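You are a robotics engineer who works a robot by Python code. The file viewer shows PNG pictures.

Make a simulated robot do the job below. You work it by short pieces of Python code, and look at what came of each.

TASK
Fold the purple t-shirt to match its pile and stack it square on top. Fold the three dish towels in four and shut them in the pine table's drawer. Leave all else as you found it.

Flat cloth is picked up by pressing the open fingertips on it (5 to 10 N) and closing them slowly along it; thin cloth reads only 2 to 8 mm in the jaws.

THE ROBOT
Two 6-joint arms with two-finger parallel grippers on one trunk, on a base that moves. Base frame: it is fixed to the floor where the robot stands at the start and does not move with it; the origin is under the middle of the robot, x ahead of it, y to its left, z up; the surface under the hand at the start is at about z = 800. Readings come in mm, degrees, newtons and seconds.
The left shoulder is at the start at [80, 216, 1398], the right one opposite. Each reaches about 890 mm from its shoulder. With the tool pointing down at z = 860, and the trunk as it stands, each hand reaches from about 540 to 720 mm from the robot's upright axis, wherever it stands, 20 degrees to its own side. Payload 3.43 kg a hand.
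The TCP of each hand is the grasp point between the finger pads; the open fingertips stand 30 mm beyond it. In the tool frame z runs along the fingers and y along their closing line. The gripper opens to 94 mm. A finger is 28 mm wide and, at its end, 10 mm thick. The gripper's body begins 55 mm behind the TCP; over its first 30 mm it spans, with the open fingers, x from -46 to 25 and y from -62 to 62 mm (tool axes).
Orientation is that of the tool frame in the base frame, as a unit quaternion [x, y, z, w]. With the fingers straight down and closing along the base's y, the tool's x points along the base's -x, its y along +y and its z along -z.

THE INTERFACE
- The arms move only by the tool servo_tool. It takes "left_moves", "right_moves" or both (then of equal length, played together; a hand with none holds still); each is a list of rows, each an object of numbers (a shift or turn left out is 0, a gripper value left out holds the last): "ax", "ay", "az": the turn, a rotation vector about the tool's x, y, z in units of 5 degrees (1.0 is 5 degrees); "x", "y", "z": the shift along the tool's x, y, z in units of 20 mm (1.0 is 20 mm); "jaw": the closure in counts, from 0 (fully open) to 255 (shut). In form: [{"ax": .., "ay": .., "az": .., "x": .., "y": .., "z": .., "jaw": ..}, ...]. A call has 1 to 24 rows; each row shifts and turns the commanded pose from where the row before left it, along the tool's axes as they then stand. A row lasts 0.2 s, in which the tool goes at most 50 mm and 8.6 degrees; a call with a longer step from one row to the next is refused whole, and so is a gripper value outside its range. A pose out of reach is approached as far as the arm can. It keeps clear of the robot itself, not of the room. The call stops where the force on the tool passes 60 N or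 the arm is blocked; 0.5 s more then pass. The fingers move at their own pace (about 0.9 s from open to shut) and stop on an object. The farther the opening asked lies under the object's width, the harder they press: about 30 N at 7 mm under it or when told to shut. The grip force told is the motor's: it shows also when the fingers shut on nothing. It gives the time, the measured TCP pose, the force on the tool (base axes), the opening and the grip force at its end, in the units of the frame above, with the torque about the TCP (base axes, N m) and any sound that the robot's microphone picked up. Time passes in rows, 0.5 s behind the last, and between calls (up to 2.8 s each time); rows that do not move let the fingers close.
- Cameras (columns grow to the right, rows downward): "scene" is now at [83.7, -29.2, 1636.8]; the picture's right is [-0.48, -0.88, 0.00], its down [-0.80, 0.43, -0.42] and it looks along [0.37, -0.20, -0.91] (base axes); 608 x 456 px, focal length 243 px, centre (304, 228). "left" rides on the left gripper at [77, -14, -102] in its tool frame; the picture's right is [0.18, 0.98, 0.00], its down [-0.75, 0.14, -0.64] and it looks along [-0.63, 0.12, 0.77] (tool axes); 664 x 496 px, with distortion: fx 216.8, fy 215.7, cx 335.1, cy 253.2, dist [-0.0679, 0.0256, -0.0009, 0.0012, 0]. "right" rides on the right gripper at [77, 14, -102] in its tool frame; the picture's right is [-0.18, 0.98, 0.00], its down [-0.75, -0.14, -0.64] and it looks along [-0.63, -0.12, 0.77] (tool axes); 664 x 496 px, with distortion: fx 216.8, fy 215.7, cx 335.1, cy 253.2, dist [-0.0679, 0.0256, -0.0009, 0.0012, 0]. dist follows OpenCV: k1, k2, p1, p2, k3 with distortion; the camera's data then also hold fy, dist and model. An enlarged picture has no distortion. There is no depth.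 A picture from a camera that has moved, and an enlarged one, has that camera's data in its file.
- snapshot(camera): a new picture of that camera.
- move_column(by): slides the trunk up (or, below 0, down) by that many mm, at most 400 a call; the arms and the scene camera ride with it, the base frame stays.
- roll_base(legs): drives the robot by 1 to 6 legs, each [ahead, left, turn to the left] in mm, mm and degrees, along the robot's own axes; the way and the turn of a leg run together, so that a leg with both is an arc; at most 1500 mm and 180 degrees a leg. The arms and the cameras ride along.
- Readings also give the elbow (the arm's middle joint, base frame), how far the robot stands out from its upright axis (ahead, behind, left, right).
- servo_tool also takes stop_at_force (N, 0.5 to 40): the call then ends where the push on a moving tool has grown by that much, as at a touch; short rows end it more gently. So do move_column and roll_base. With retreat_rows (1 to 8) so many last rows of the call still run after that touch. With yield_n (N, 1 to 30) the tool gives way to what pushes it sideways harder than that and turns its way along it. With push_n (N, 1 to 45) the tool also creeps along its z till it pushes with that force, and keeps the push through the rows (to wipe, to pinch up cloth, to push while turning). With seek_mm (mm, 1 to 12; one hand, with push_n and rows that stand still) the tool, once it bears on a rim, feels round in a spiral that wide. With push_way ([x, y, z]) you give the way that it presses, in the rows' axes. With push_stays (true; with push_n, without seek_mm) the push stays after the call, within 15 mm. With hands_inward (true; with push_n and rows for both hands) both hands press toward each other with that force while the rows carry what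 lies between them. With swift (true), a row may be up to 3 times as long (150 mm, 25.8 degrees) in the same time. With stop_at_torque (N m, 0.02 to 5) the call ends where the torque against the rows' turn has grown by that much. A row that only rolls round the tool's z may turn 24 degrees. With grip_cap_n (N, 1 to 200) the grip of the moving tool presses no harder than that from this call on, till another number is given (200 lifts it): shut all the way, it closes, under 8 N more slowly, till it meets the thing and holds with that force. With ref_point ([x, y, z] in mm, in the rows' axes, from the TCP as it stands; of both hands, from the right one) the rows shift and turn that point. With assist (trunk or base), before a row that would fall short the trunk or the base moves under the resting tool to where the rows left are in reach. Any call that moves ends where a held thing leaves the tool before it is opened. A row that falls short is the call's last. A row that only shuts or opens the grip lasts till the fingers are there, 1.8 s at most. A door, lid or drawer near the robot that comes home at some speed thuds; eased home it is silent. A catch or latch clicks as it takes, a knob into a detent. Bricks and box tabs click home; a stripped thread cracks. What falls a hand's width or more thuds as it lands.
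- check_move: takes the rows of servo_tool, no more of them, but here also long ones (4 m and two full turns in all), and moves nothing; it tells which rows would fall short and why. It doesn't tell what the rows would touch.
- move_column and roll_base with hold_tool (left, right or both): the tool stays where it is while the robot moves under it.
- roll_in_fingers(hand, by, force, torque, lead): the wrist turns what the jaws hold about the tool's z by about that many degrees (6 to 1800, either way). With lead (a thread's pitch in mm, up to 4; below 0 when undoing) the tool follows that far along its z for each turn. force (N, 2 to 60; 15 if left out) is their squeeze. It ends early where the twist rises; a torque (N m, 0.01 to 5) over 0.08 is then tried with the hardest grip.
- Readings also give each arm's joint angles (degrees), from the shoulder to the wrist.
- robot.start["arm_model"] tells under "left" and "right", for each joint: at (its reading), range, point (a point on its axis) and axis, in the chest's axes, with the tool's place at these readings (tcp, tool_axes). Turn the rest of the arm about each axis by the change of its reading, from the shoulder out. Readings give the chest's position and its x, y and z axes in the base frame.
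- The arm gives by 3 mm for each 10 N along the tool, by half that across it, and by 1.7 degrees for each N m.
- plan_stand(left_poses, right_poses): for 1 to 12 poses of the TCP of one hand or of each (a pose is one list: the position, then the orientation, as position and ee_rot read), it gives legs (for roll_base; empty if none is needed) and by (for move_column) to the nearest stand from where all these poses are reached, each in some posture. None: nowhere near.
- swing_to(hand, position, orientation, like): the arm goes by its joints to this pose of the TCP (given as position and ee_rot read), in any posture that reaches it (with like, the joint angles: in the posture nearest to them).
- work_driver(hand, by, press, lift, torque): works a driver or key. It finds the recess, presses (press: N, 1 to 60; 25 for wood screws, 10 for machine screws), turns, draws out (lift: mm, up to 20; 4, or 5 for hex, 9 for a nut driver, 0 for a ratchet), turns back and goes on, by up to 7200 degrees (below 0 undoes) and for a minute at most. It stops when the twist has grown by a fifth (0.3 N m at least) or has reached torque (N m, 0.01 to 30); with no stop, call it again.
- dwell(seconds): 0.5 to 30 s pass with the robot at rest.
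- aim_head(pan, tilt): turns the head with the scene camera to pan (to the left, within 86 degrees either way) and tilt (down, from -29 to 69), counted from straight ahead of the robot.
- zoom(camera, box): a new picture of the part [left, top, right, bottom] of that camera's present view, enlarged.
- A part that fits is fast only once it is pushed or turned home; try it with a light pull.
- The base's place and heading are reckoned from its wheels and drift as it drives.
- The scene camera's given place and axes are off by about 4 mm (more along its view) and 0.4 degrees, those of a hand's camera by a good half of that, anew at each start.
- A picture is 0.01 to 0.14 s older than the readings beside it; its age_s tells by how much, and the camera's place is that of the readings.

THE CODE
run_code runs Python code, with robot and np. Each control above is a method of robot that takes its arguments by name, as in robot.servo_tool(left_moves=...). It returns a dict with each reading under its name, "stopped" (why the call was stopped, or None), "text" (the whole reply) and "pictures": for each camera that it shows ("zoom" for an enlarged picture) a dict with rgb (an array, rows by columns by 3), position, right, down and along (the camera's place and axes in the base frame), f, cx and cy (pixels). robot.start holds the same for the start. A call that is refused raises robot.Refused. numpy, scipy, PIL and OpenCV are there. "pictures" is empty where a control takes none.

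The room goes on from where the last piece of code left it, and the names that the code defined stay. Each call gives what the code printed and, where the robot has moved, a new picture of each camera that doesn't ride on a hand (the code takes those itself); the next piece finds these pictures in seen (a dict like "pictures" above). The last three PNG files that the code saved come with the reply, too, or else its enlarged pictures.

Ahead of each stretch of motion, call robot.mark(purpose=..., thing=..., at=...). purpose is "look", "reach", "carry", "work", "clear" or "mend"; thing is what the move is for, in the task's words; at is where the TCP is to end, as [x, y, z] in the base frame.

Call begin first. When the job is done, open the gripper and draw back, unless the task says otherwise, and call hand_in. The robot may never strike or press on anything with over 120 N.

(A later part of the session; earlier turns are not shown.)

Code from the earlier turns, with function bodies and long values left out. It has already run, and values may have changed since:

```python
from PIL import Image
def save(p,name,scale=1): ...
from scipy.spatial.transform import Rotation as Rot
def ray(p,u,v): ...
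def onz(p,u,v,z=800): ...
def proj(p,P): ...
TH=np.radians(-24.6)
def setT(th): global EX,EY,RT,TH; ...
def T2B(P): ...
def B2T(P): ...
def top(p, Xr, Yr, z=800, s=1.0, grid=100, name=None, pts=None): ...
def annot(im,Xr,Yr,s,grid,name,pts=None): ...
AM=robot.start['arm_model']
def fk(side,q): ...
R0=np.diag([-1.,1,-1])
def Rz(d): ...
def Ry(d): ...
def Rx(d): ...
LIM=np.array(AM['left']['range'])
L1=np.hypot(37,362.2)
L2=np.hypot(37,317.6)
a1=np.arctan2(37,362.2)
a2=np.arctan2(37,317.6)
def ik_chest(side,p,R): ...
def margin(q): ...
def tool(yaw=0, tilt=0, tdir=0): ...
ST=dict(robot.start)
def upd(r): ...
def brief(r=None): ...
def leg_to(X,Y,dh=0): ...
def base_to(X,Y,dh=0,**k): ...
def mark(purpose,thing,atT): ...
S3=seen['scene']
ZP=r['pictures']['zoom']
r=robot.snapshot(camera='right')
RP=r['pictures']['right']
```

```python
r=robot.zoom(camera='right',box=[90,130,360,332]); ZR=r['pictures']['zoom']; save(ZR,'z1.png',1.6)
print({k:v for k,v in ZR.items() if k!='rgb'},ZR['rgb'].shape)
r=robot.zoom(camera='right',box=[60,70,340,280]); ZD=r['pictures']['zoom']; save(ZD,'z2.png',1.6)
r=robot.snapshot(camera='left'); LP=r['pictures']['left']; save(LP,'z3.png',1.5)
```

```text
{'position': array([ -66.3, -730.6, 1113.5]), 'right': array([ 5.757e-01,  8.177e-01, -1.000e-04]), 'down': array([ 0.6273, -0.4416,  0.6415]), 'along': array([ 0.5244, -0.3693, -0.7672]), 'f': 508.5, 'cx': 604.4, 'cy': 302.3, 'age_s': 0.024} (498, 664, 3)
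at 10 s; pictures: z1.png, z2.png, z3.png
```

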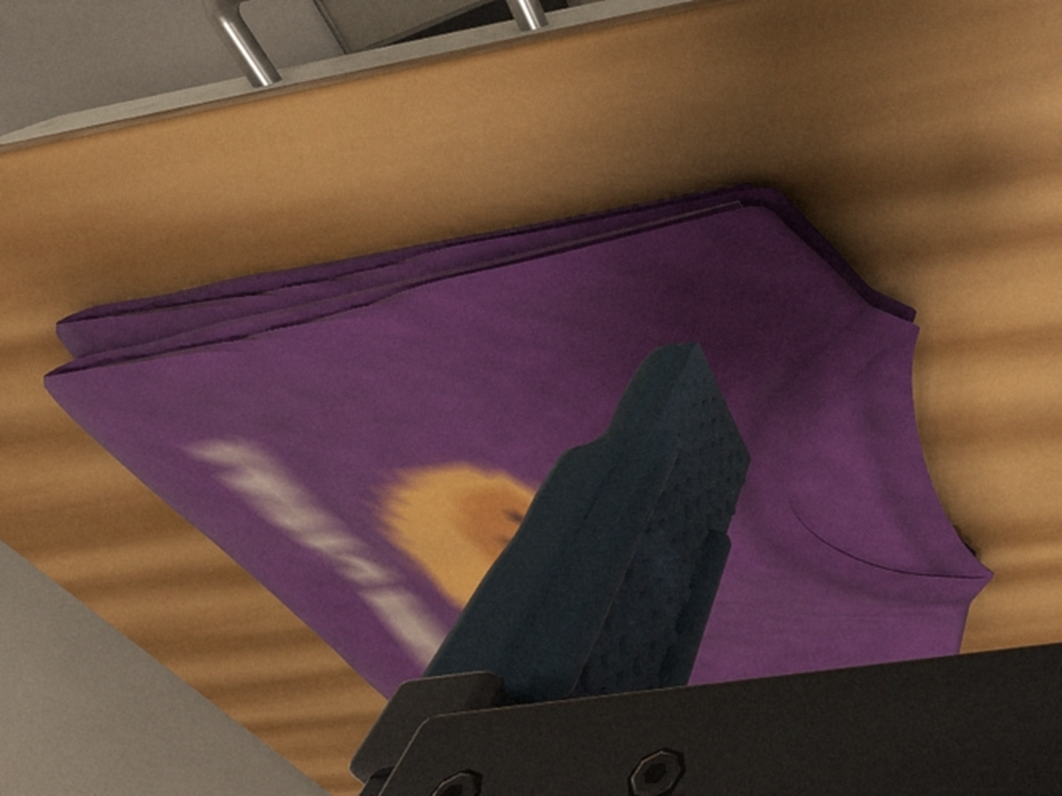

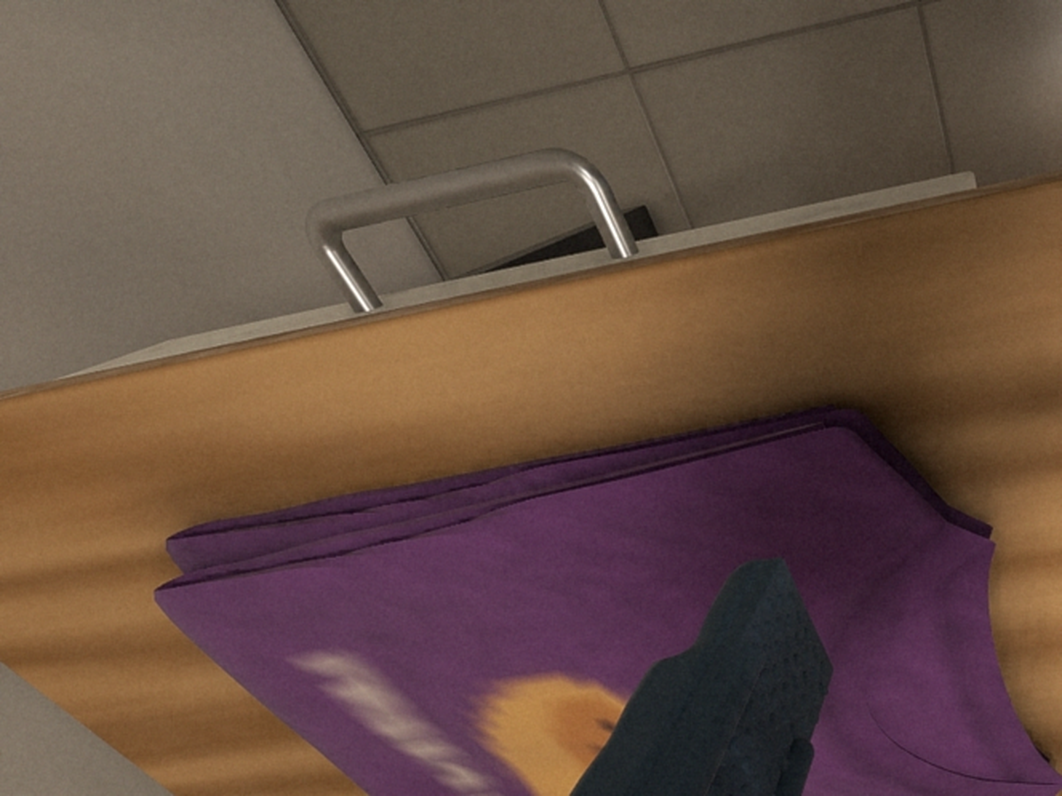

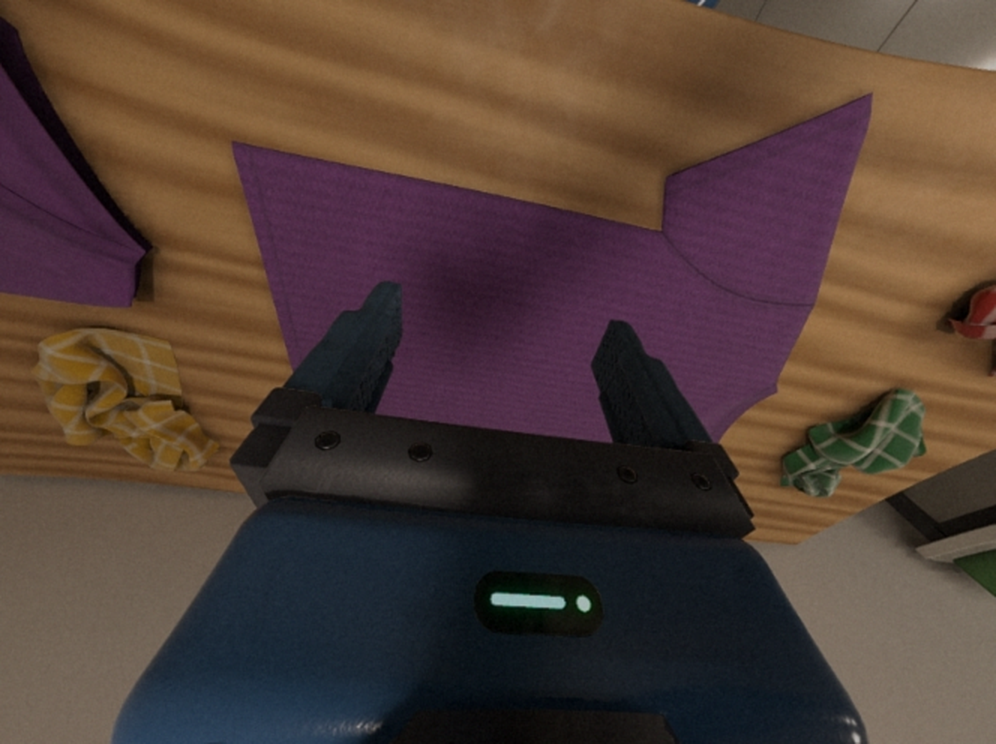

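```python
def tri(obs):
    A=np.zeros((3,3)); b=np.zeros(3); L=[]
    for p,u,v in obs:
        d=ray(p,u,v); d=d/np.linalg.norm(d); o=np.array(p['position']); M=np.eye(3)-np.outer(d,d); A+=M; b+=M@o; L.append((M,o))
    x=np.linalg.solve(A,b); return B2T(x).round(1),[round(float(np.linalg.norm(M@(x-o))),1) for M,o in L]
print('pile far collar tip',tri([(ZP,141/1.5,402/1.5),(ZR,993/1.6,575/1.6),(LP,145/1.5,250/1.5)]))
print('pile near fold corner',tri([(ZP,727/1.5,376/1.5),(ZR,46/1.6,380/1.6)]))
print('pile near fold corner low',tri([(ZP,732/1.5,405/1.5),(ZR,57/1.6,327/1.6)]))
print('pile far shoulder',tri([(ZP,132/1.5,305/1.5),(LP,131/1.5,306/1.5)]))
print('hem near',tri([(ZP,92/1.5,618/1.5),(RP,597/1.5,320/1.5),(LP,233/1.5,141/1.5)]))
for n,p,u,v in [('far fold',ZP,461/1.5,128/1.5),('near sh',ZR,765/1.6,205/1.6),('near collar',ZR,917/1.6,325/1.6),('far sh',ZP,132/1.5,305/1.5),('nearfold',ZP,727/1.5,376/1.5)]:
    print(n,B2T(onz(p,u,v,835)).round())
for n,u,v in [('hem',233,141),('armpit',662,232),('cuff lo',666,177),('cuff hi',872,93),('shoulder',815,305),('collar',777,391)]:
    print(n,B2T(onz(LP,u/1.5,v/1.5,802)).round())
a=top(ZR,(250,700),(-1200,-650),z=835,s=1.2); b=top(ZP,(250,700),(-1200,-650),z=835,s=1.2)
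annot(a,(250,700),(-1200,-650),1.2,50,'t0.png'); annot(b,(250,700),(-1200,-650),1.2,50,'t1.png');
top(LP,(250,1100),(-800,200),z=802,s=1,name='t2.png');
```

```text
pile far collar tip (array([ 546.4, -735.2,  819.2]), [2.2, 1.9, 2.0])
pile near fold corner (array([  353.7, -1097.1,   829.8]), [0.5, 0.5])
pile near fold corner low (array([  340.4, -1099.2,   808.7]), [0.5, 0.5])
pile far shoulder (array([ 614.1, -774.8,  826.1]), [0.3, 0.3])
hem near (array([ 434.2, -623.6,  801.3]), [2.0, 1.1, 1.6])
far fold [  622. -1088.   835.]
near sh [ 336. -780.  835.]
near collar [ 391. -739.  835.]
far sh [ 609. -771.  835.]
nearfold [  353. -1093.   835.]
hem [ 434. -621.  802.]
armpit [ 437. -208.  802.]
cuff lo [ 390. -228.  802.]
cuff hi [307. -94. 802.]
shoulder [477.  18. 802.]
collar [609.  75. 802.]
at 10 s; pictures: t0.png, t1.png, t2.png
```

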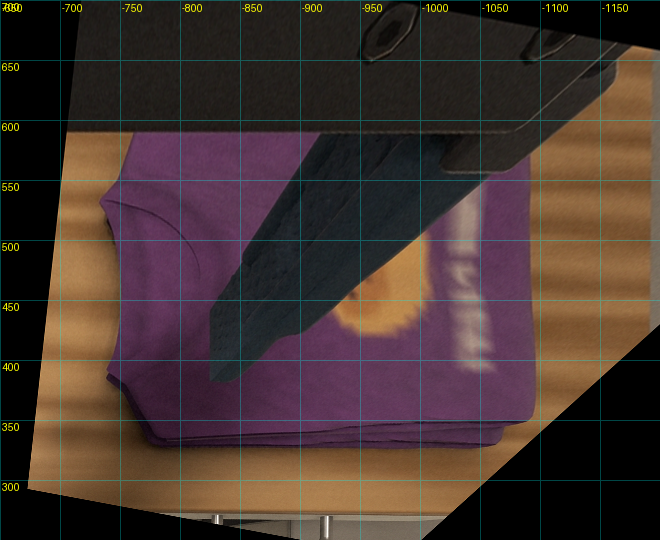

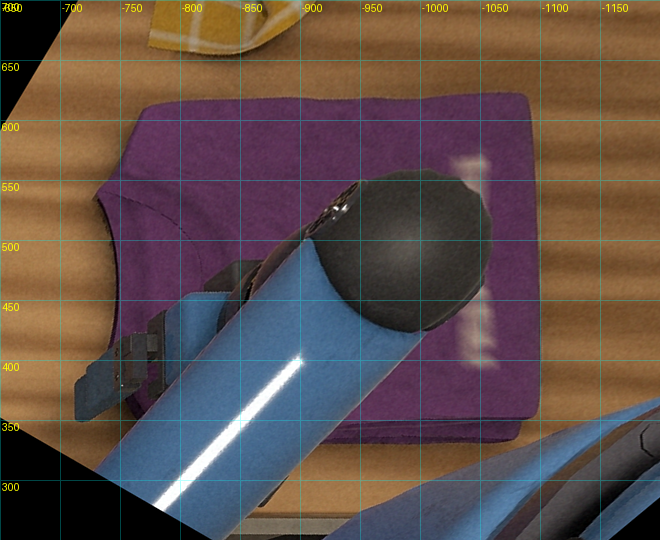

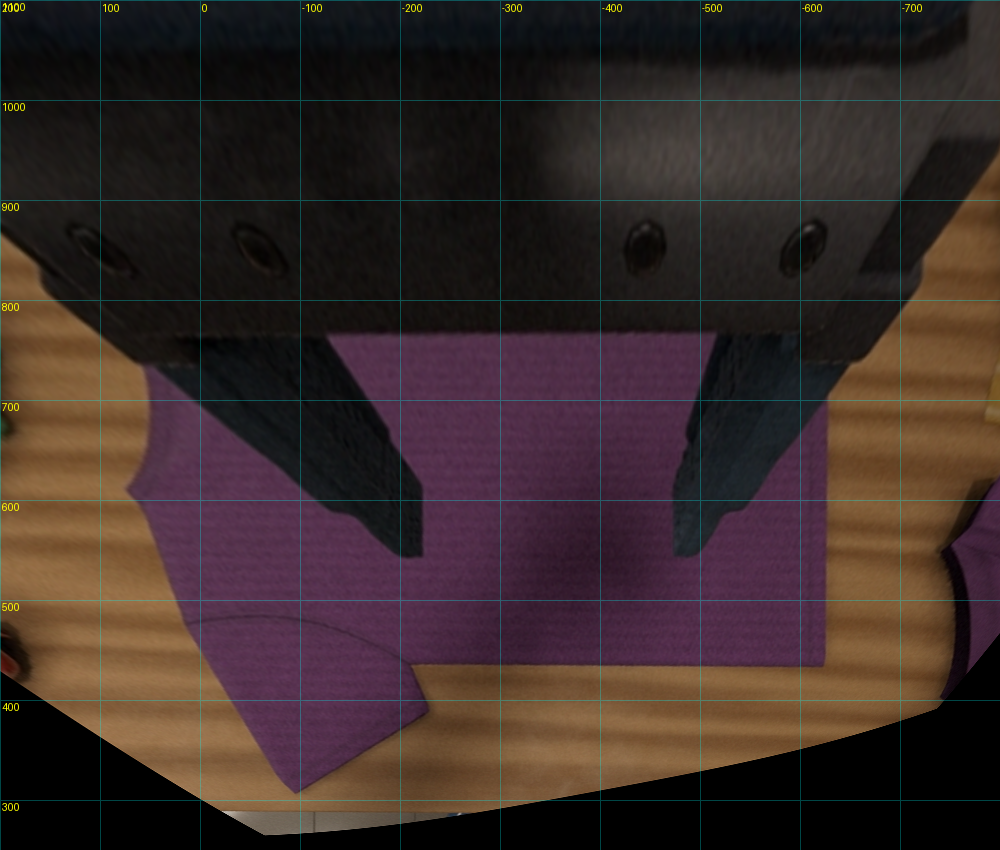

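```python
from scipy.interpolate import PchipInterpolator, CubicSpline
from scipy.spatial.transform import Slerp, RotationSpline
def cur(s):
    return B2T(ST[s+'_position']), RT.T@Rot.from_quat(ST[s+'_ee_rot']).as_matrix()
def jawc(w): return float(np.clip(round((94.0-w)/94.0*255),0,255))
JW={'left':94.,'right':94.}
def baseT():
    x,y,h=ST['robot x, y, heading']; return B2T([x,y,0])[:2], h-np.degrees(TH)
def ikT(s,p,R,b=None,h=None,H=None,qref=None):
    b0,h0=baseT(); b=b0 if b is None else b; h=h0 if h is None else h; H=ST['chest position'][2] if H is None else H
    C=Rz(h); sol,el=ik_chest(s,C.T@(np.asarray(p,float)-[b[0],b[1],H]),C.T@R)
    if not sol: return None,None
    if qref is None: qref=np.array(ST[s+'_joint angles'])
    q=min(sol,key=lambda q:np.abs(q-qref).sum()); return q,C@el+[b[0],b[1],H]
def plan(L=None,Rr=None,v=200.,w=36.,ease=True,nmin=2,start=None):
    # waypoints: (pT, R or None, width or None); same count for both hands
    W={s:x for s,x in (('left',L),('right',Rr)) if x is not None}; K={}
    for s,x in W.items():
        p,R=cur(s) if start is None else start[s]; P=[p];Rs=[R];J=[JW[s]]
        for wp in x:
            wp=list(wp)+[None]*(3-len(wp))
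            P.append(P[-1] if wp[0] is None else np.array(wp[0],float)); Rs.append(Rs[-1] if wp[1] is None else wp[1]); J.append(J[-1] if wp[2] is None else wp[2])
        K[s]=(np.array(P),Rot.from_matrix(np.array(Rs)),np.array(J,float))
    dt=np.max([np.maximum(np.linalg.norm(np.diff(P,axis=0),axis=1)/v,np.degrees((Rs[:-1].inv()*Rs[1:]).magnitude())/w) for P,Rs,J in K.values()],axis=0)
    dt=np.maximum(dt,0.02); t=np.r_[0,np.cumsum(dt)]
    n=max(nmin,int(np.ceil(t[-1]/0.2))+(1 if ease else 0))
    while True:
        st=np.ones(n)
        if ease and n>=3: st[0]=.55; st[-1]=.45
        u=np.r_[0,np.cumsum(st)]/st.sum()*t[-1]; u[-1]=t[-1]; out={}; ok=True
        for s,(P,Rs,J) in K.items():
            p=PchipInterpolator(t,P,axis=0)(u); R=Slerp(t,Rs)(u); j=np.interp(u,t,J); out[s]=(p,R.as_matrix(),j)
            if np.linalg.norm(np.diff(p,axis=0),axis=1).max()>49 or np.degrees((R[:-1].inv()*R[1:]).magnitude()).max()>8.5: ok=False
        if ok: return out
        n+=1
def torows(p,R,j):
    rows=[]
    for i in range(1,len(p)):
        d=R[i-1].T@(p[i]-p[i-1])/20; a=np.degrees(Rot.from_matrix(R[i-1].T@R[i]).as_rotvec())/5
        rows.append(dict(x=float(d[0]),y=float(d[1]),z=float(d[2]),ax=float(a[0]),ay=float(a[1]),az=float(a[2]),jaw=jawc(j[i])))
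    return rows
def audit(pl,verbose=True,**k):
    good=True
    for s,(p,R,j) in pl.items():
        q=np.array(ST[s+'_joint angles']); worst=(99,None,None); ez=1e9; jump=0
        for i in range(len(p)):
            qn,el=ikT(s,p[i],R[i],qref=q,**k)
            if qn is None: worst=(-99,i,'out of reach'); break
            if i: jump=max(jump,np.abs(qn-q).max())
            q=qn; m=margin(q); ez=min(ez,el[2])
            if m<worst[0]: worst=(round(m,1),i,q.round())
        if verbose: print(' audit',s,'rows',len(p)-1,'margin',worst,'elbow z',round(ez),'jump',round(jump),'end q',q.round())
        good&=worst[0]>0
    return good
def run(pl,force=False,quiet=False,**k):
    if not audit(pl,verbose=False) and not force:
        audit(pl); raise Exception('audit failed')
    rows={s:torows(*x) for s,x in pl.items()}; n=len(next(iter(rows.values()))); nc=int(np.ceil(n/24)); m=int(np.ceil(n/nc))
    for a in range(0,n,m):
        r=upd(robot.servo_tool(**{s+'_moves':x[a:a+m] for s,x in rows.items()},**k))
        for s,x in pl.items(): JW[s]=float(x[2][min(a+m,n)])
        if r['stopped']: break
    if not quiet:
        brief(r)
        for s,x in pl.items():
            p,R=cur(s); print('  err',s,(p-x[0][-1]).round(1),round(np.degrees(Rot.from_matrix(R.T@x[1][-1]).magnitude()),1))
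    return r
def go(L=None,Rr=None,v=200.,w=36.,ease=True,nmin=2,**k): return run(plan(L,Rr,v,w,ease,nmin),**k)
def chk(pl):
    rows={s:torows(*x)[:24] for s,x in pl.items()}
    print(robot.check_move(**{s+'_moves':x for s,x in rows.items()})['text'])
def snap(c):
    return robot.snapshot(camera=c)['pictures'][c]
def zm(c,box): return robot.zoom(camera=c,box=[float(b) for b in box])['pictures']['zoom']
nL=np.array([0.85,0.527,0]); gL=np.array([340,-148,0])+36*nL; gR=np.array([434+36,-598,0])
print(gL,gR)
pl=plan([([gL[0],gL[1],865],tool(-58.2),50)],[([400,-640,960],tool(50),70),([gR[0],gR[1],865],tool(90),50)][1:])
audit(pl); chk(pl)
# could the arms alone drag it 210 mm toward the robot?
pl2=plan([([gL[0],gL[1],865],tool(-58.2),50),([gL[0]-210,gL[1],865],)],[([gR[0],gR[1],865],tool(90),50),([gR[0]-210,gR[1],865],)]); audit(pl2); chk(pl2)
mark('reach','purple t-shirt',[gL[0],gL[1],865])
run(pl)
LP=snap('left'); RP=snap('right'); save(LP,'l.png',1.4); save(RP,'r.png',1.4)
```

```text
[ 370.6   -129.028    0.   ] [ 470 -598    0]
 audit left rows 14 margin (np.float64(4.0), 0, array([ -38.,   22.,    0.,   89.,    0., -111.,   38.])) elbow z 1134 jump 8 end q [-10.  -8.   0.  93.   0. -85. -48.]
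 audit right rows 14 margin (np.float64(3.2), 0, array([  39.,   -5.,    0.,  116.,   -0., -112.,  -39.])) elbow z 1134 jump 5 end q [  13.    9.    0.   74.    0.  -83. -103.]
every row is in reach
 audit left rows 22 margin (np.float64(4.0), 0, array([ -38.,   22.,    0.,   89.,    0., -111.,   38.])) elbow z 1134 jump 7 end q [-31. -38.   0. 113.   0. -74. -27.]
 audit right rows 22 margin (np.float64(3.2), 0, array([  39.,   -5.,    0.,  116.,   -0., -112.,  -39.])) elbow z 1134 jump 7 end q [  26.  -22.    0.  105.   -0.  -82. -116.]
right hand would fall short: row 22 (row 22: the arm would meet the robot's body; short by 12.0 mm and 0.0 degrees; no clear posture reaches the last pose from here; it does with the base -71.0 mm ahead and 71.0 to the left; it does with the tool turned by [-14.0, 6.0, 0.0] degrees about the base axes; with assist the robot looks for a place from which the rows are in reach)
t 13.9 stopped None base(T) [  -4.7 -292.7] 0.0 H 1498.1
  left T [ 371.5 -128.2  866.1] F [ 1.3  0.7 -0.6] w 49.0 gf 0.1 q [-9.8, -8.5, 0.0, 93.7, -0.2, -85.2, -48.6]
  right T [ 469.6 -598.3  864.4] F [-0.4 -1.4  0.7] w 49.0 gf 0.1 q [12.8, 8.5, 0.0, 74.5, -0.1, -83.0, -102.6]
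  > left joints allow a turn about the tool's z of: [120.0, -220.0]
  > right joints allow a turn about the tool's z of: [270.0, -70.0]
  err left [0.9 0.8 1.1] 0.3
  err right [-0.4 -0.3 -0.6] 0.2
at 14 s; pictures: scene, l.png, r.png
```

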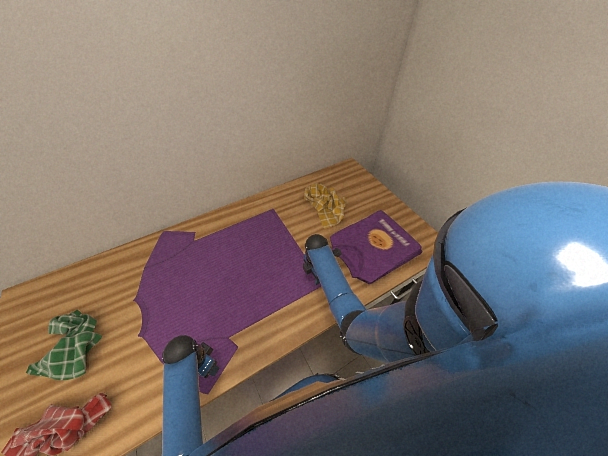

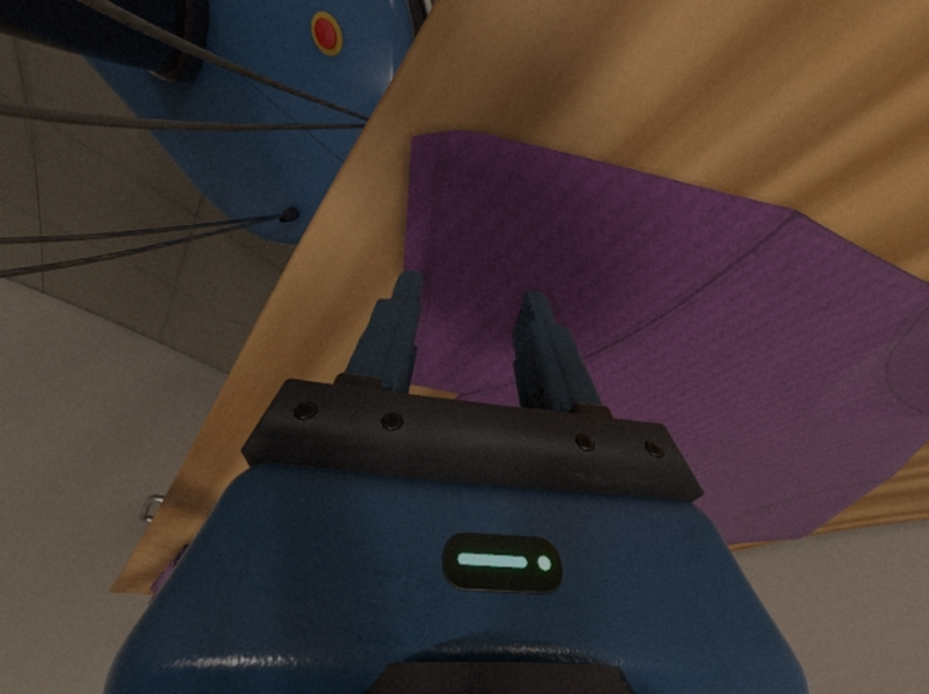

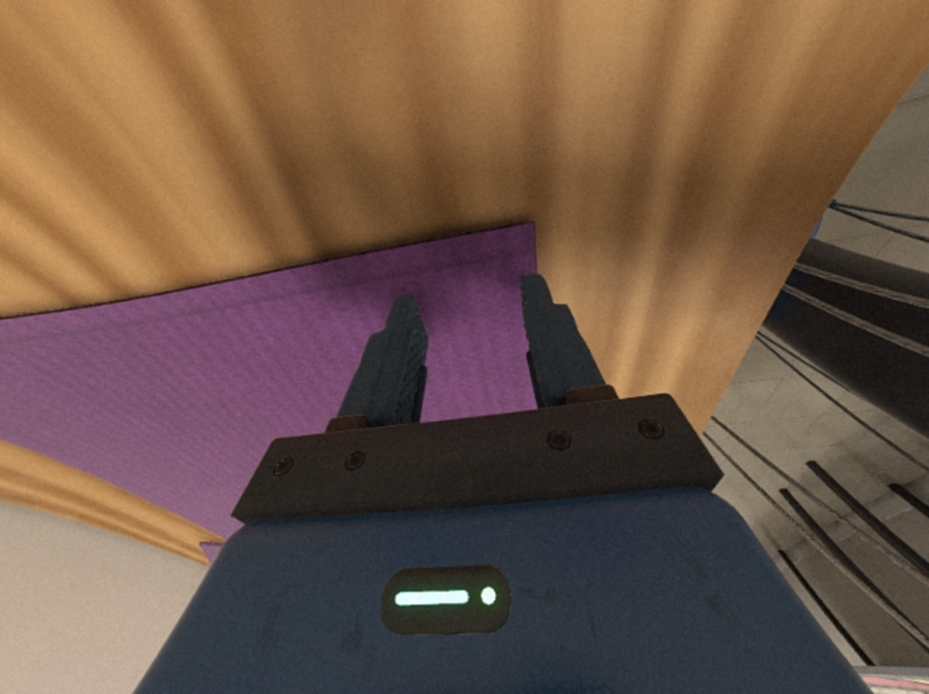

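```python
S4=seen['scene']
print('anchor',tri([(LP,289/1.4,214/1.4),(RP,833/1.4,206/1.4)]))
def plane(p,a,b,s=1.4):
    n=np.cross(ray(p,a[0]/s,a[1]/s),ray(p,b[0]/s,b[1]/s)); n/=np.linalg.norm(n); return n,n@np.array(p['position'])
for la in [(0,240),(0,275)]:
  for ra in [(928,215),(928,240)]:
    n1,d1=plane(LP,(289,214),la); n2,d2=plane(RP,(833,206),ra)
    print(la,ra,[B2T(np.linalg.solve(np.array([n1,n2,[0,0,1]]),[d1,d2,z])).round() for z in (400,800,1100)])
def tips(s,z=None):
    p,R=cur(s); w=ST[s+'_grip_width']; o=[]
    for sg in (-1,1):
        for x in (-14,14):
            for y in (w/2,w/2+10): o.append(p+R@[x,sg*y,30])
    return o
top(LP,(270,520),(-270,30),z=802,s=2.5,grid=50,name='l.png',pts=tips('left'))
top(RP,(350,600),(-720,-420),z=802,s=2.5,grid=50,name='r.png',pts=tips('right'))
ZP2=zm('scene',[320,195,440,285]); top(ZP2,(280,700),(-1180,-680),z=829,s=1.6,grid=50,name='p.png');
```

```text
anchor (array([ 107.4, -432.6,  506.9]), [121.4, 121.4])
(0, 240) (928, 215) [array([  76., -504.,  400.]), array([ -29., -500.,  800.]), array([-107., -496., 1100.])]
(0, 240) (928, 240) [array([  48., -535.,  400.]), array([   9., -459.,  800.]), array([ -20., -402., 1100.])]
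(0, 275) (928, 215) [array([  91., -509.,  400.]), array([  16., -515.,  800.]), array([ -40., -519., 1100.])]
(0, 275) (928, 240) [array([  65., -544.,  400.]), array([  44., -477.,  800.]), array([  28., -428., 1100.])]
at 14 s; pictures: l.png, r.png, p.png
```

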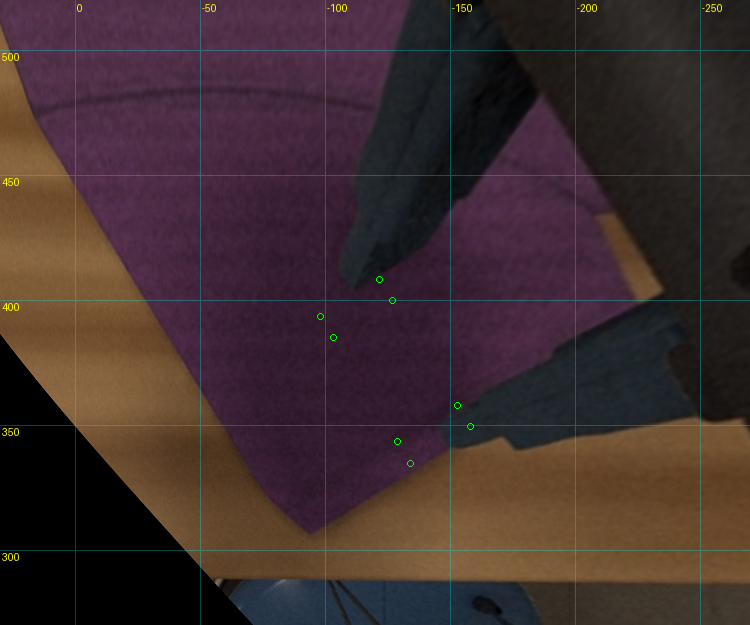

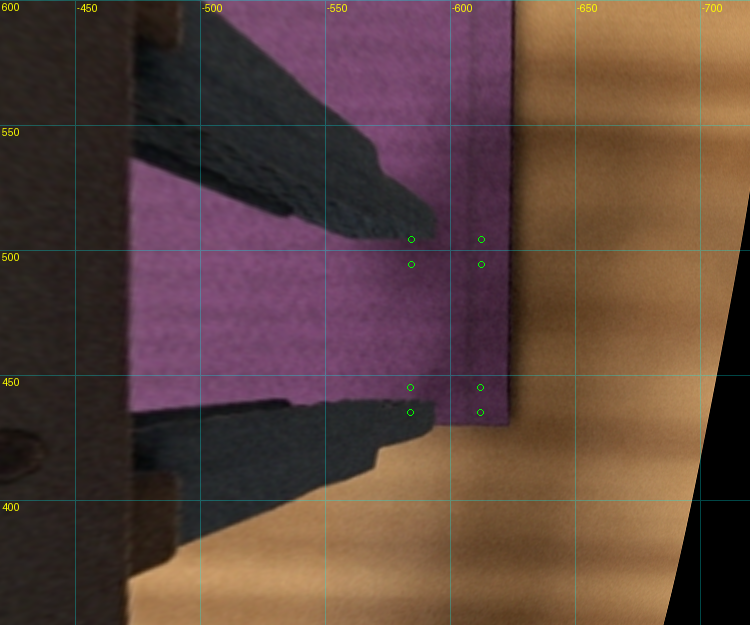

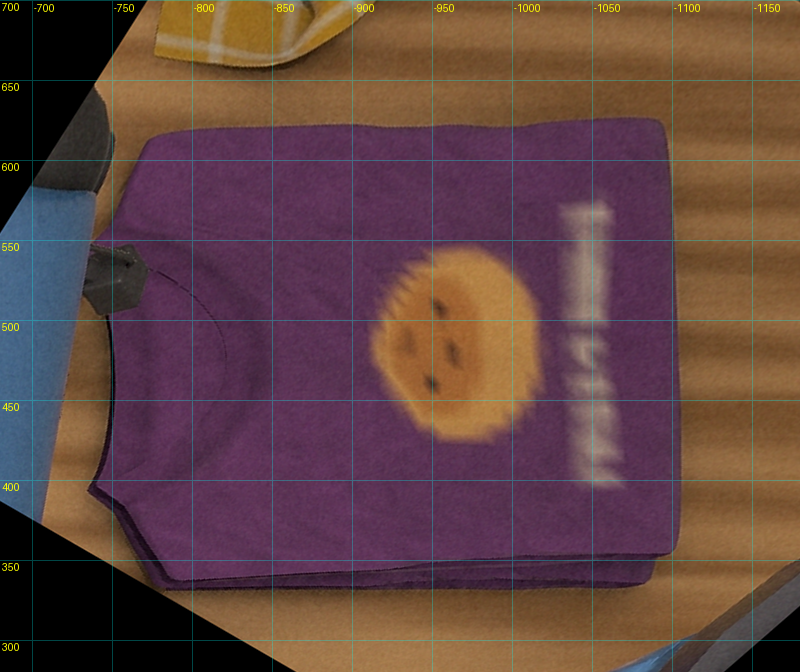

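```python
def show_line(p,pts,s=1.4,zs=(250,500,800)):
    o=B2T(p['position']); print('cam',o.round())
    for u,v in pts:
        d=B2T(ray(p,u/s,v/s)); print((u,v),'bearing',round(np.degrees(np.arctan2(d[1],d[0])),1),'elev',round(np.degrees(np.arctan2(d[2],np.hypot(*d[:2]))),1),[(o+d*(z-o[2])/d[2])[:2].round() for z in zs])
show_line(LP,[(1,38),(160,78),(205,40),(289,214),(1,240),(1,275),(366,126),(1,113),(85,1),(326,33)])
show_line(RP,[(810,240),(928,275),(760,325),(928,420),(833,206),(928,215),(928,240),(797,265),(928,310),(785,287),(928,355),(760,333),(928,440),(706,420),(928,610)])
print(ST['stands out'])
Z=zm('left',[0,0,330,246]); Image.fromarray(np.clip(Z['rgb']*2.0,0,255).astype(np.uint8)).resize((996,744)).save('l.png')
Z=zm('right',[420,100,664,400]); Image.fromarray(np.clip(Z['rgb']*1.6,0,255).astype(np.uint8)).resize((996,744)).save('r.png')
```

```text
cam [319. -70. 968.]
(1, 38) bearing -142.7 elev -43.7 [array([-278., -525.]), array([ -70., -367.]), array([ 179., -176.])]
(160, 78) bearing -142.3 elev -52.6 [array([-116., -406.]), array([  36., -289.]), array([ 217., -148.])]
(205, 40) bearing -149.3 elev -57.9 [array([ -68., -299.]), array([  67., -219.]), array([ 228., -123.])]
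(289, 214) bearing -113.6 elev -58.2 [array([ 140., -478.]), array([ 203., -336.]), array([ 277., -165.])]
(1, 240) bearing -125.1 elev -32.5 [array([-328., -990.]), array([-102., -670.]), array([ 168., -285.])]
(1, 275) bearing -122.1 elev -30.2 [array([ -337., -1116.]), array([-108., -752.]), array([ 166., -314.])]
(366, 126) bearing -131.0 elev -74.6 [array([ 189., -219.]), array([ 234., -167.]), array([ 288., -105.])]
(1, 113) bearing -136.2 elev -40.1 [array([-296., -659.]), array([ -82., -454.]), array([ 175., -208.])]
(85, 1) bearing -148.7 elev -50.0 [array([-195., -383.]), array([ -16., -274.]), array([ 199., -143.])]
(326, 33) bearing -161.0 elev -70.3 [array([  75., -154.]), array([ 160., -124.]), array([262., -89.])]
cam [ 454. -675.  966.]
(810, 240) bearing 153.1 elev -40.0 [array([-307., -288.]), array([ -41., -423.]), array([ 278., -585.])]
(928, 275) bearing 153.2 elev -30.6 [array([-629., -128.]), array([-251., -319.]), array([ 203., -548.])]
(760, 325) bearing 139.8 elev -36.0 [array([-297.,  -39.]), array([ -35., -261.]), array([ 280., -527.])]
(928, 420) bearing 141.3 elev -19.9 [array([-1090.,   563.]), array([-551.,  131.]), array([  96., -387.])]
(833, 206) bearing 157.8 elev -40.8 [array([-313., -362.]), array([ -45., -471.]), array([ 276., -602.])]
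(928, 215) bearing 158.5 elev -34.6 [array([-512., -295.]), array([-175., -428.]), array([ 230., -587.])]
(928, 240) bearing 156.3 elev -33.0 [array([-557., -231.]), array([-204., -386.]), array([ 220., -572.])]
(797, 265) bearing 149.5 elev -38.9 [array([-310., -224.]), array([ -43., -382.]), array([ 277., -570.])]
(928, 310) bearing 150.2 elev -28.1 [array([-711.,   -7.]), array([-305., -240.]), array([ 184., -520.])]
(785, 287) bearing 146.1 elev -37.9 [array([-310., -162.]), array([ -43., -341.]), array([ 277., -556.])]
(928, 355) bearing 146.4 elev -24.8 [array([-840.,  184.]), array([-388., -116.]), array([ 154., -475.])]
(760, 333) bearing 138.8 elev -35.2 [array([-310.,   -7.]), array([ -43., -240.]), array([ 277., -520.])]
(928, 440) bearing 139.8 elev -18.4 [array([-1188.,   715.]), array([-615.,  230.]), array([  73., -352.])]
(706, 420) bearing 124.0 elev -28.6 [array([-280.,  415.]), array([-24.,  35.]), array([ 284., -422.])]
(928, 610) bearing 128.4 elev -6.9 [array([-3245.,  3999.]), array([-1954.,  2368.]), array([-405.,  410.])]
[520.0, 380.0, 320.0, 410.0]
at 14 s; pictures: l.png, r.png
```

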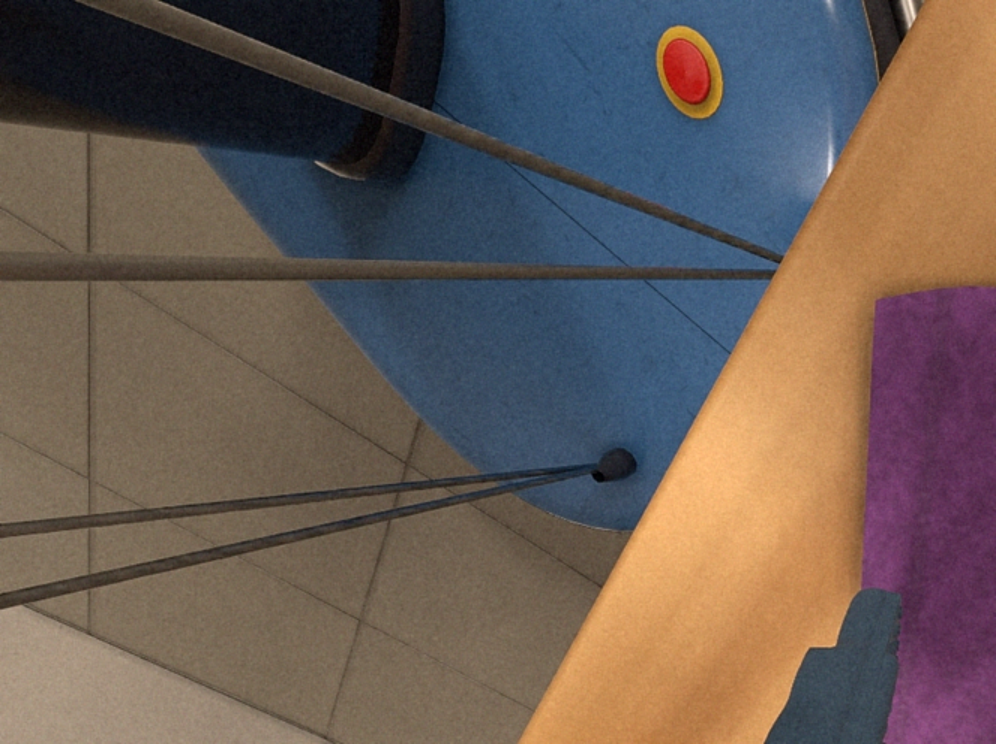

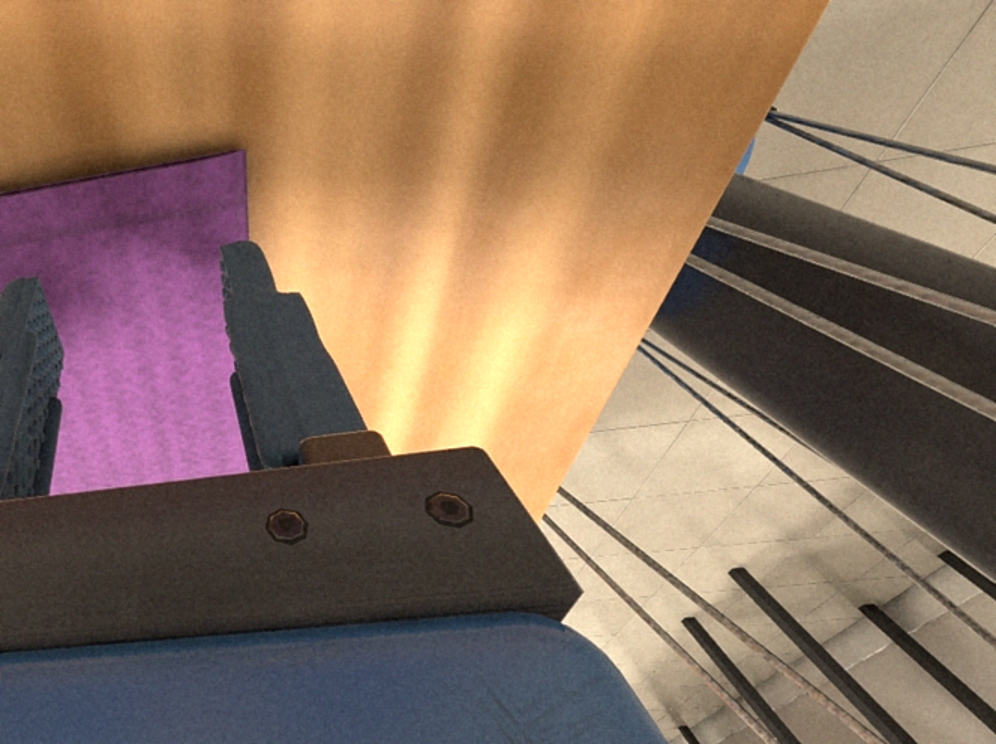

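```python
def pinch(sides,push=7,nclose=9,nwait=4,shift=None):
    mv={}
    for s in sides:
        w0=JW[s]; rows=[dict(jaw=jawc(w0)) for _ in range(nwait)]
        for i in range(nclose):
            r=dict(jaw=jawc(w0*(1-(i+1)/nclose)))
            if shift and s in shift: r['y']=shift[s]/20/nclose
            rows.append(r)
        rows+=[dict(jaw=255)]*2; mv[s+'_moves']=rows; JW[s]=0.
    r=upd(robot.servo_tool(push_n=push,**mv)); brief(r); return r
def gain(p,g):
    q=dict(p); q['rgb']=np.clip(p['rgb'].astype(float)*g,0,255).astype(np.uint8); return q
def hands(name='h.png',gl=1.6,gr=1.1):
    global LP,RP
    LP=snap('left'); RP=snap('right')
    Image.fromarray(np.hstack([gain(LP,gl)['rgb'],gain(RP,gr)['rgb']])).save(name)
mark('reach','purple t-shirt',[371,-129,831])
go([([371,-129,838],)],[([468,-599,838],)],v=80,quiet=True)
pinch(['left','right'])
hands()
a=gain(zm('left',[230,130,450,295]),1.8); b=gain(zm('right',[220,130,440,295]),1.1)
Image.fromarray(np.hstack([a['rgb'],b['rgb']])).save('z.png')
```

```text
t 23.4 stopped None base(T) [  -4.7 -292.7] 0.0 H 1498.1
  left T [ 371.1 -129.   832.5] F [-0.1  0.   8.8] w 5.6 gf 4.5 q [-9.8, -7.1, 0.0, 86.1, 0.0, -78.7, -48.5]
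  right T [ 468.8 -598.9  832.1] F [ 0.4 -0.1  6.5] w 4.9 gf 5.5 q [13.0, 10.3, 0.0, 65.9, 0.2, -76.3, -103.0]
  > left joints allow a turn about the tool's z of: [120.0, -220.0]
  > right joints allow a turn about the tool's z of: [270.0, -70.0]
at 23 s; pictures: scene, h.png, z.png
```

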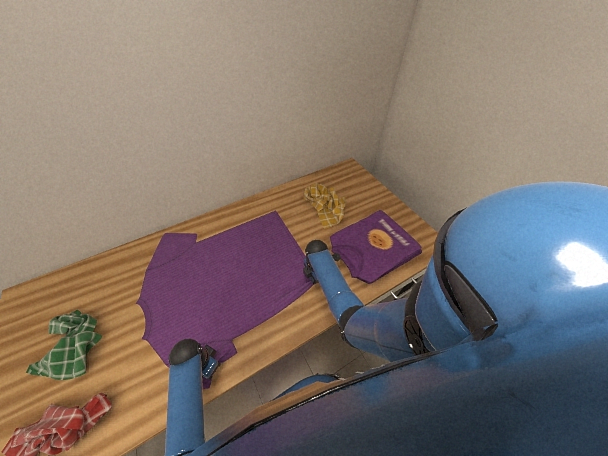

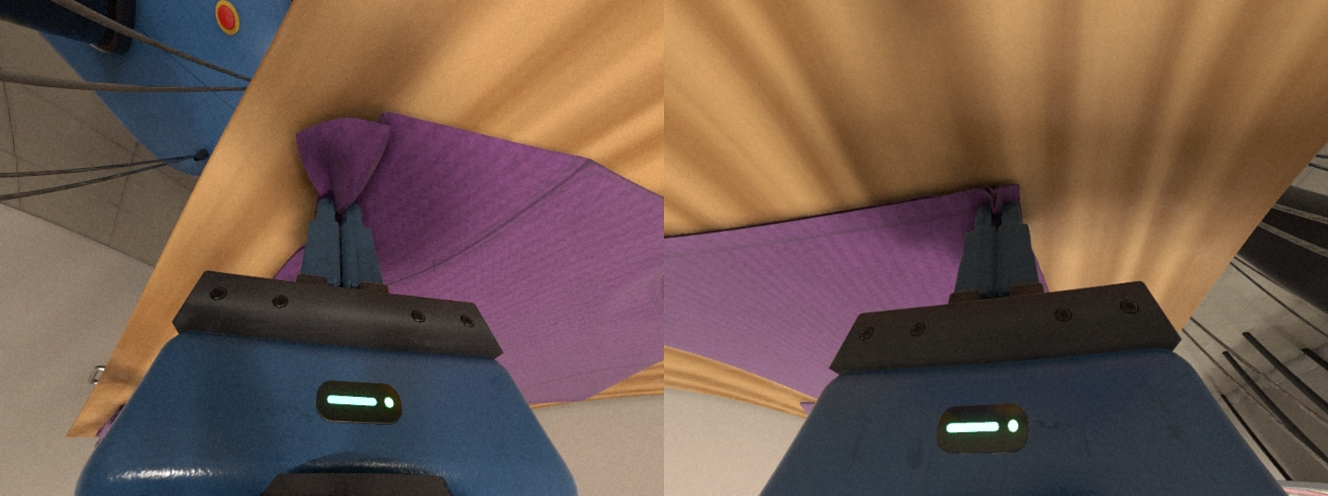

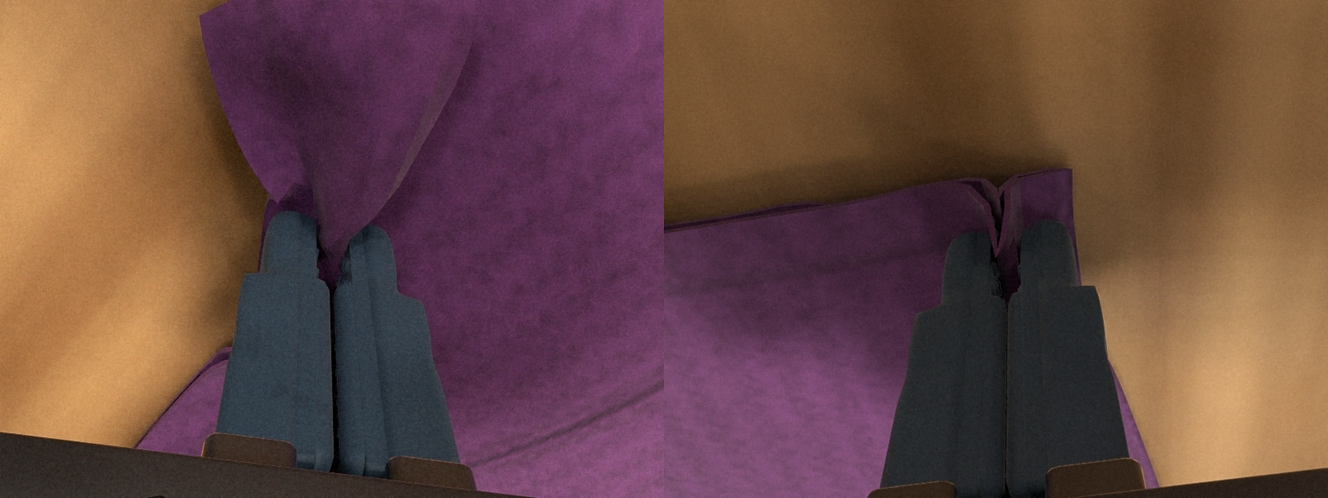

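```python
mark('work','purple t-shirt',[186,-129,862])
pl=plan([([368,-129,845],),([330,-129,858],),([186,-129,862],)],[([466,-599,843],),([428,-599,852],),([284,-599,856],)],v=110)
chk(pl); run(pl)
hands()
```

```text
every row is in reach
t 25.9 stopped None base(T) [  -4.7 -292.7] 0.0 H 1498.1
  left T [ 185.8 -127.9  859.6] F [ 1.8  0.3 -1.1] w 5.2 gf 3.8 q [-25.1, -35.5, 0.0, 110.7, -0.2, -75.0, -33.1]
  right T [ 283.7 -598.3  853. ] F [ 1.1 -0.8  0.9] w 4.5 gf 5.0 q [23.7, -19.2, 0.0, 100.3, 0.2, -81.3, -113.6]
  > left joints allow a turn about the tool's z of: [140.0, -200.0]
  > right joints allow a turn about the tool's z of: [280.0, -50.0]
  err left [-0.2  1.1 -2.4] 0.1
  err right [-0.3  0.7 -3. ] 0.2
at 26 s; pictures: scene, h.png
```

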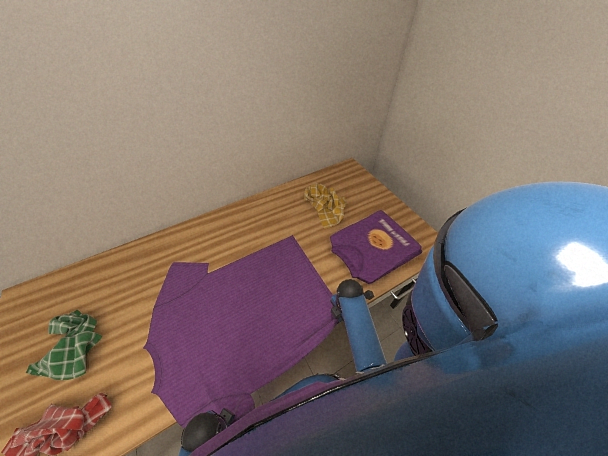

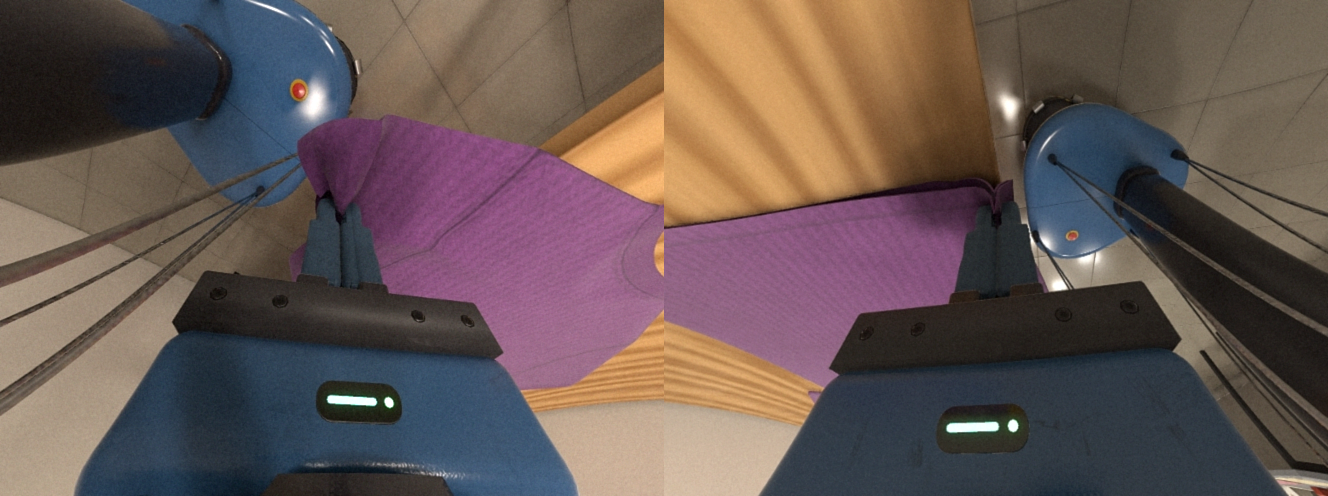

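```python
top(seen['scene'],(100,1100),(-800,300),z=803,s=1.0,name='t0.png');
```

```text
at 26 s; pictures: t0.png
```

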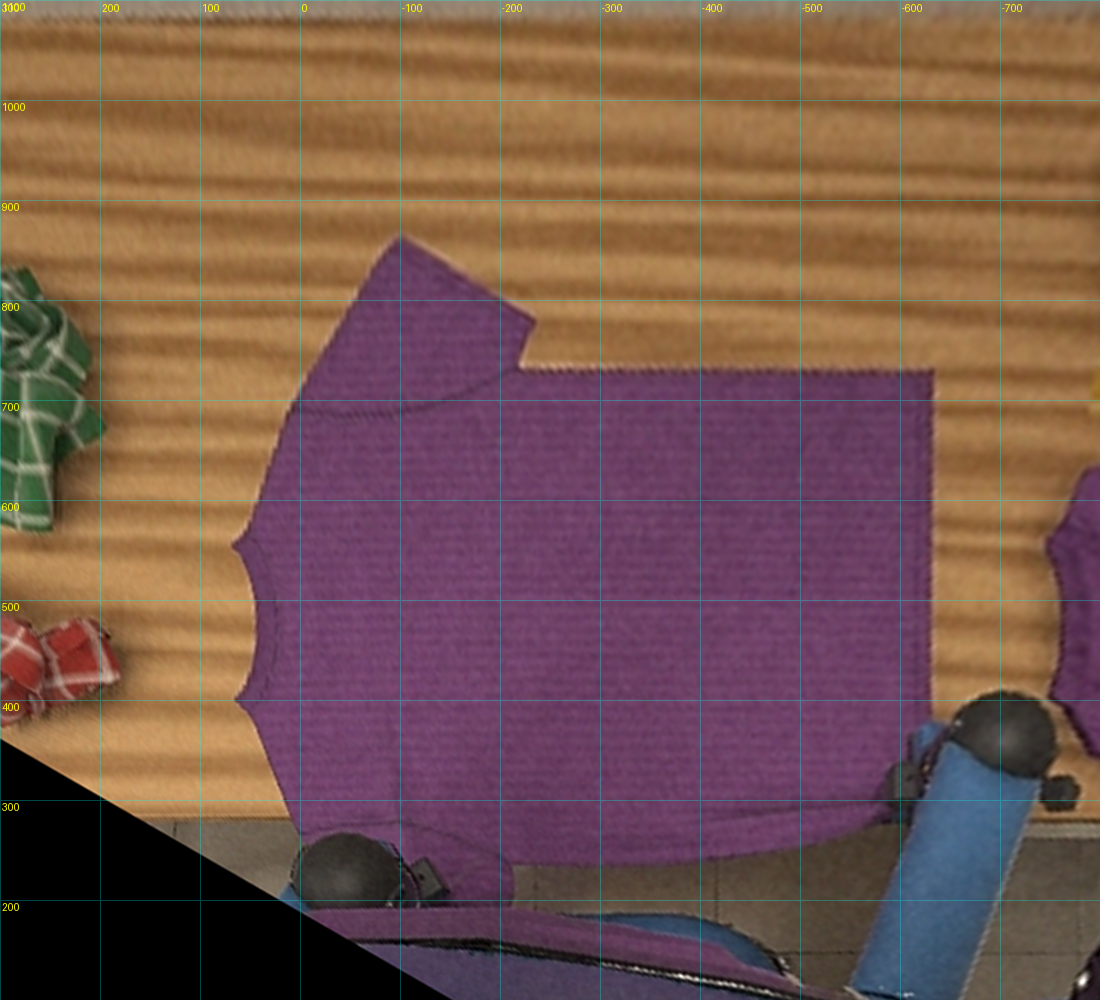

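```python
def tp(x,y,z,R,w=None): return (np.array([x,y,z],float)-30*R[:,2],R,w)
L=[tp(232,-127,900,tool(-68,0)),tp(330,-126,962,tool(-88,4,170)),tp(430,-126,925,tool(-108,10,160)),tp(480,-126,858,tool(-118,13,150)),tp(492,-126,820,tool(-121,14,148))]
R_=[tp(305,-600,850,tool(90,6,180)),tp(350,-600,876,tool(90,18,180)),tp(382,-600,862,tool(90,30,180)),tp(392,-600,838,tool(90,36,180)),tp(394,-600,822,tool(90,38,180))]
pl=plan(L,R_,v=130); audit(pl); chk(pl)
mark('work','purple t-shirt',L[-1][0])
run(pl); hands()
```

```text
audit left rows 18 margin (np.float64(2.3), 10, array([ -10.,   -4.,    0.,  111.,   -1., -113.,  -86.])) elbow z 1134 jump 10 end q [ -10.   24.    0.   48.   -5.  -85. -110.]
 audit right rows 18 margin (np.float64(2.2), 18, array([ 11.,  34.,   0.,  22.,  -7., -93., -99.])) elbow z 1134 jump 11 end q [ 11.  34.   0.  22.  -7. -93. -99.]
every row is in reach
t 31.3 stopped None base(T) [  -4.6 -292.7] 0.0 H 1498.1
  left T [ 498.  -131.1  848.4] F [ 1.3  0.5 -0.5] w 5.2 gf 3.3 q [-9.7, 23.1, 0.0, 49.2, -5.3, -85.2, -110.4]
  right T [ 413.  -599.2  845.4] F [ 2.3 -2.  -0.1] w 4.5 gf 4.0 q [10.9, 30.3, 0.0, 28.5, -7.0, -95.9, -99.4]
  > left joints allow a turn about the tool's z of: [60.0, -280.0]
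  > right joints allow a turn about the tool's z of: [270.0, -70.0]
  err left [-0.2 -1.3 -0.7] 0.1
  err right [ 0.6  0.8 -0.2] 0.4
at 32 s; pictures: scene, h.png
```

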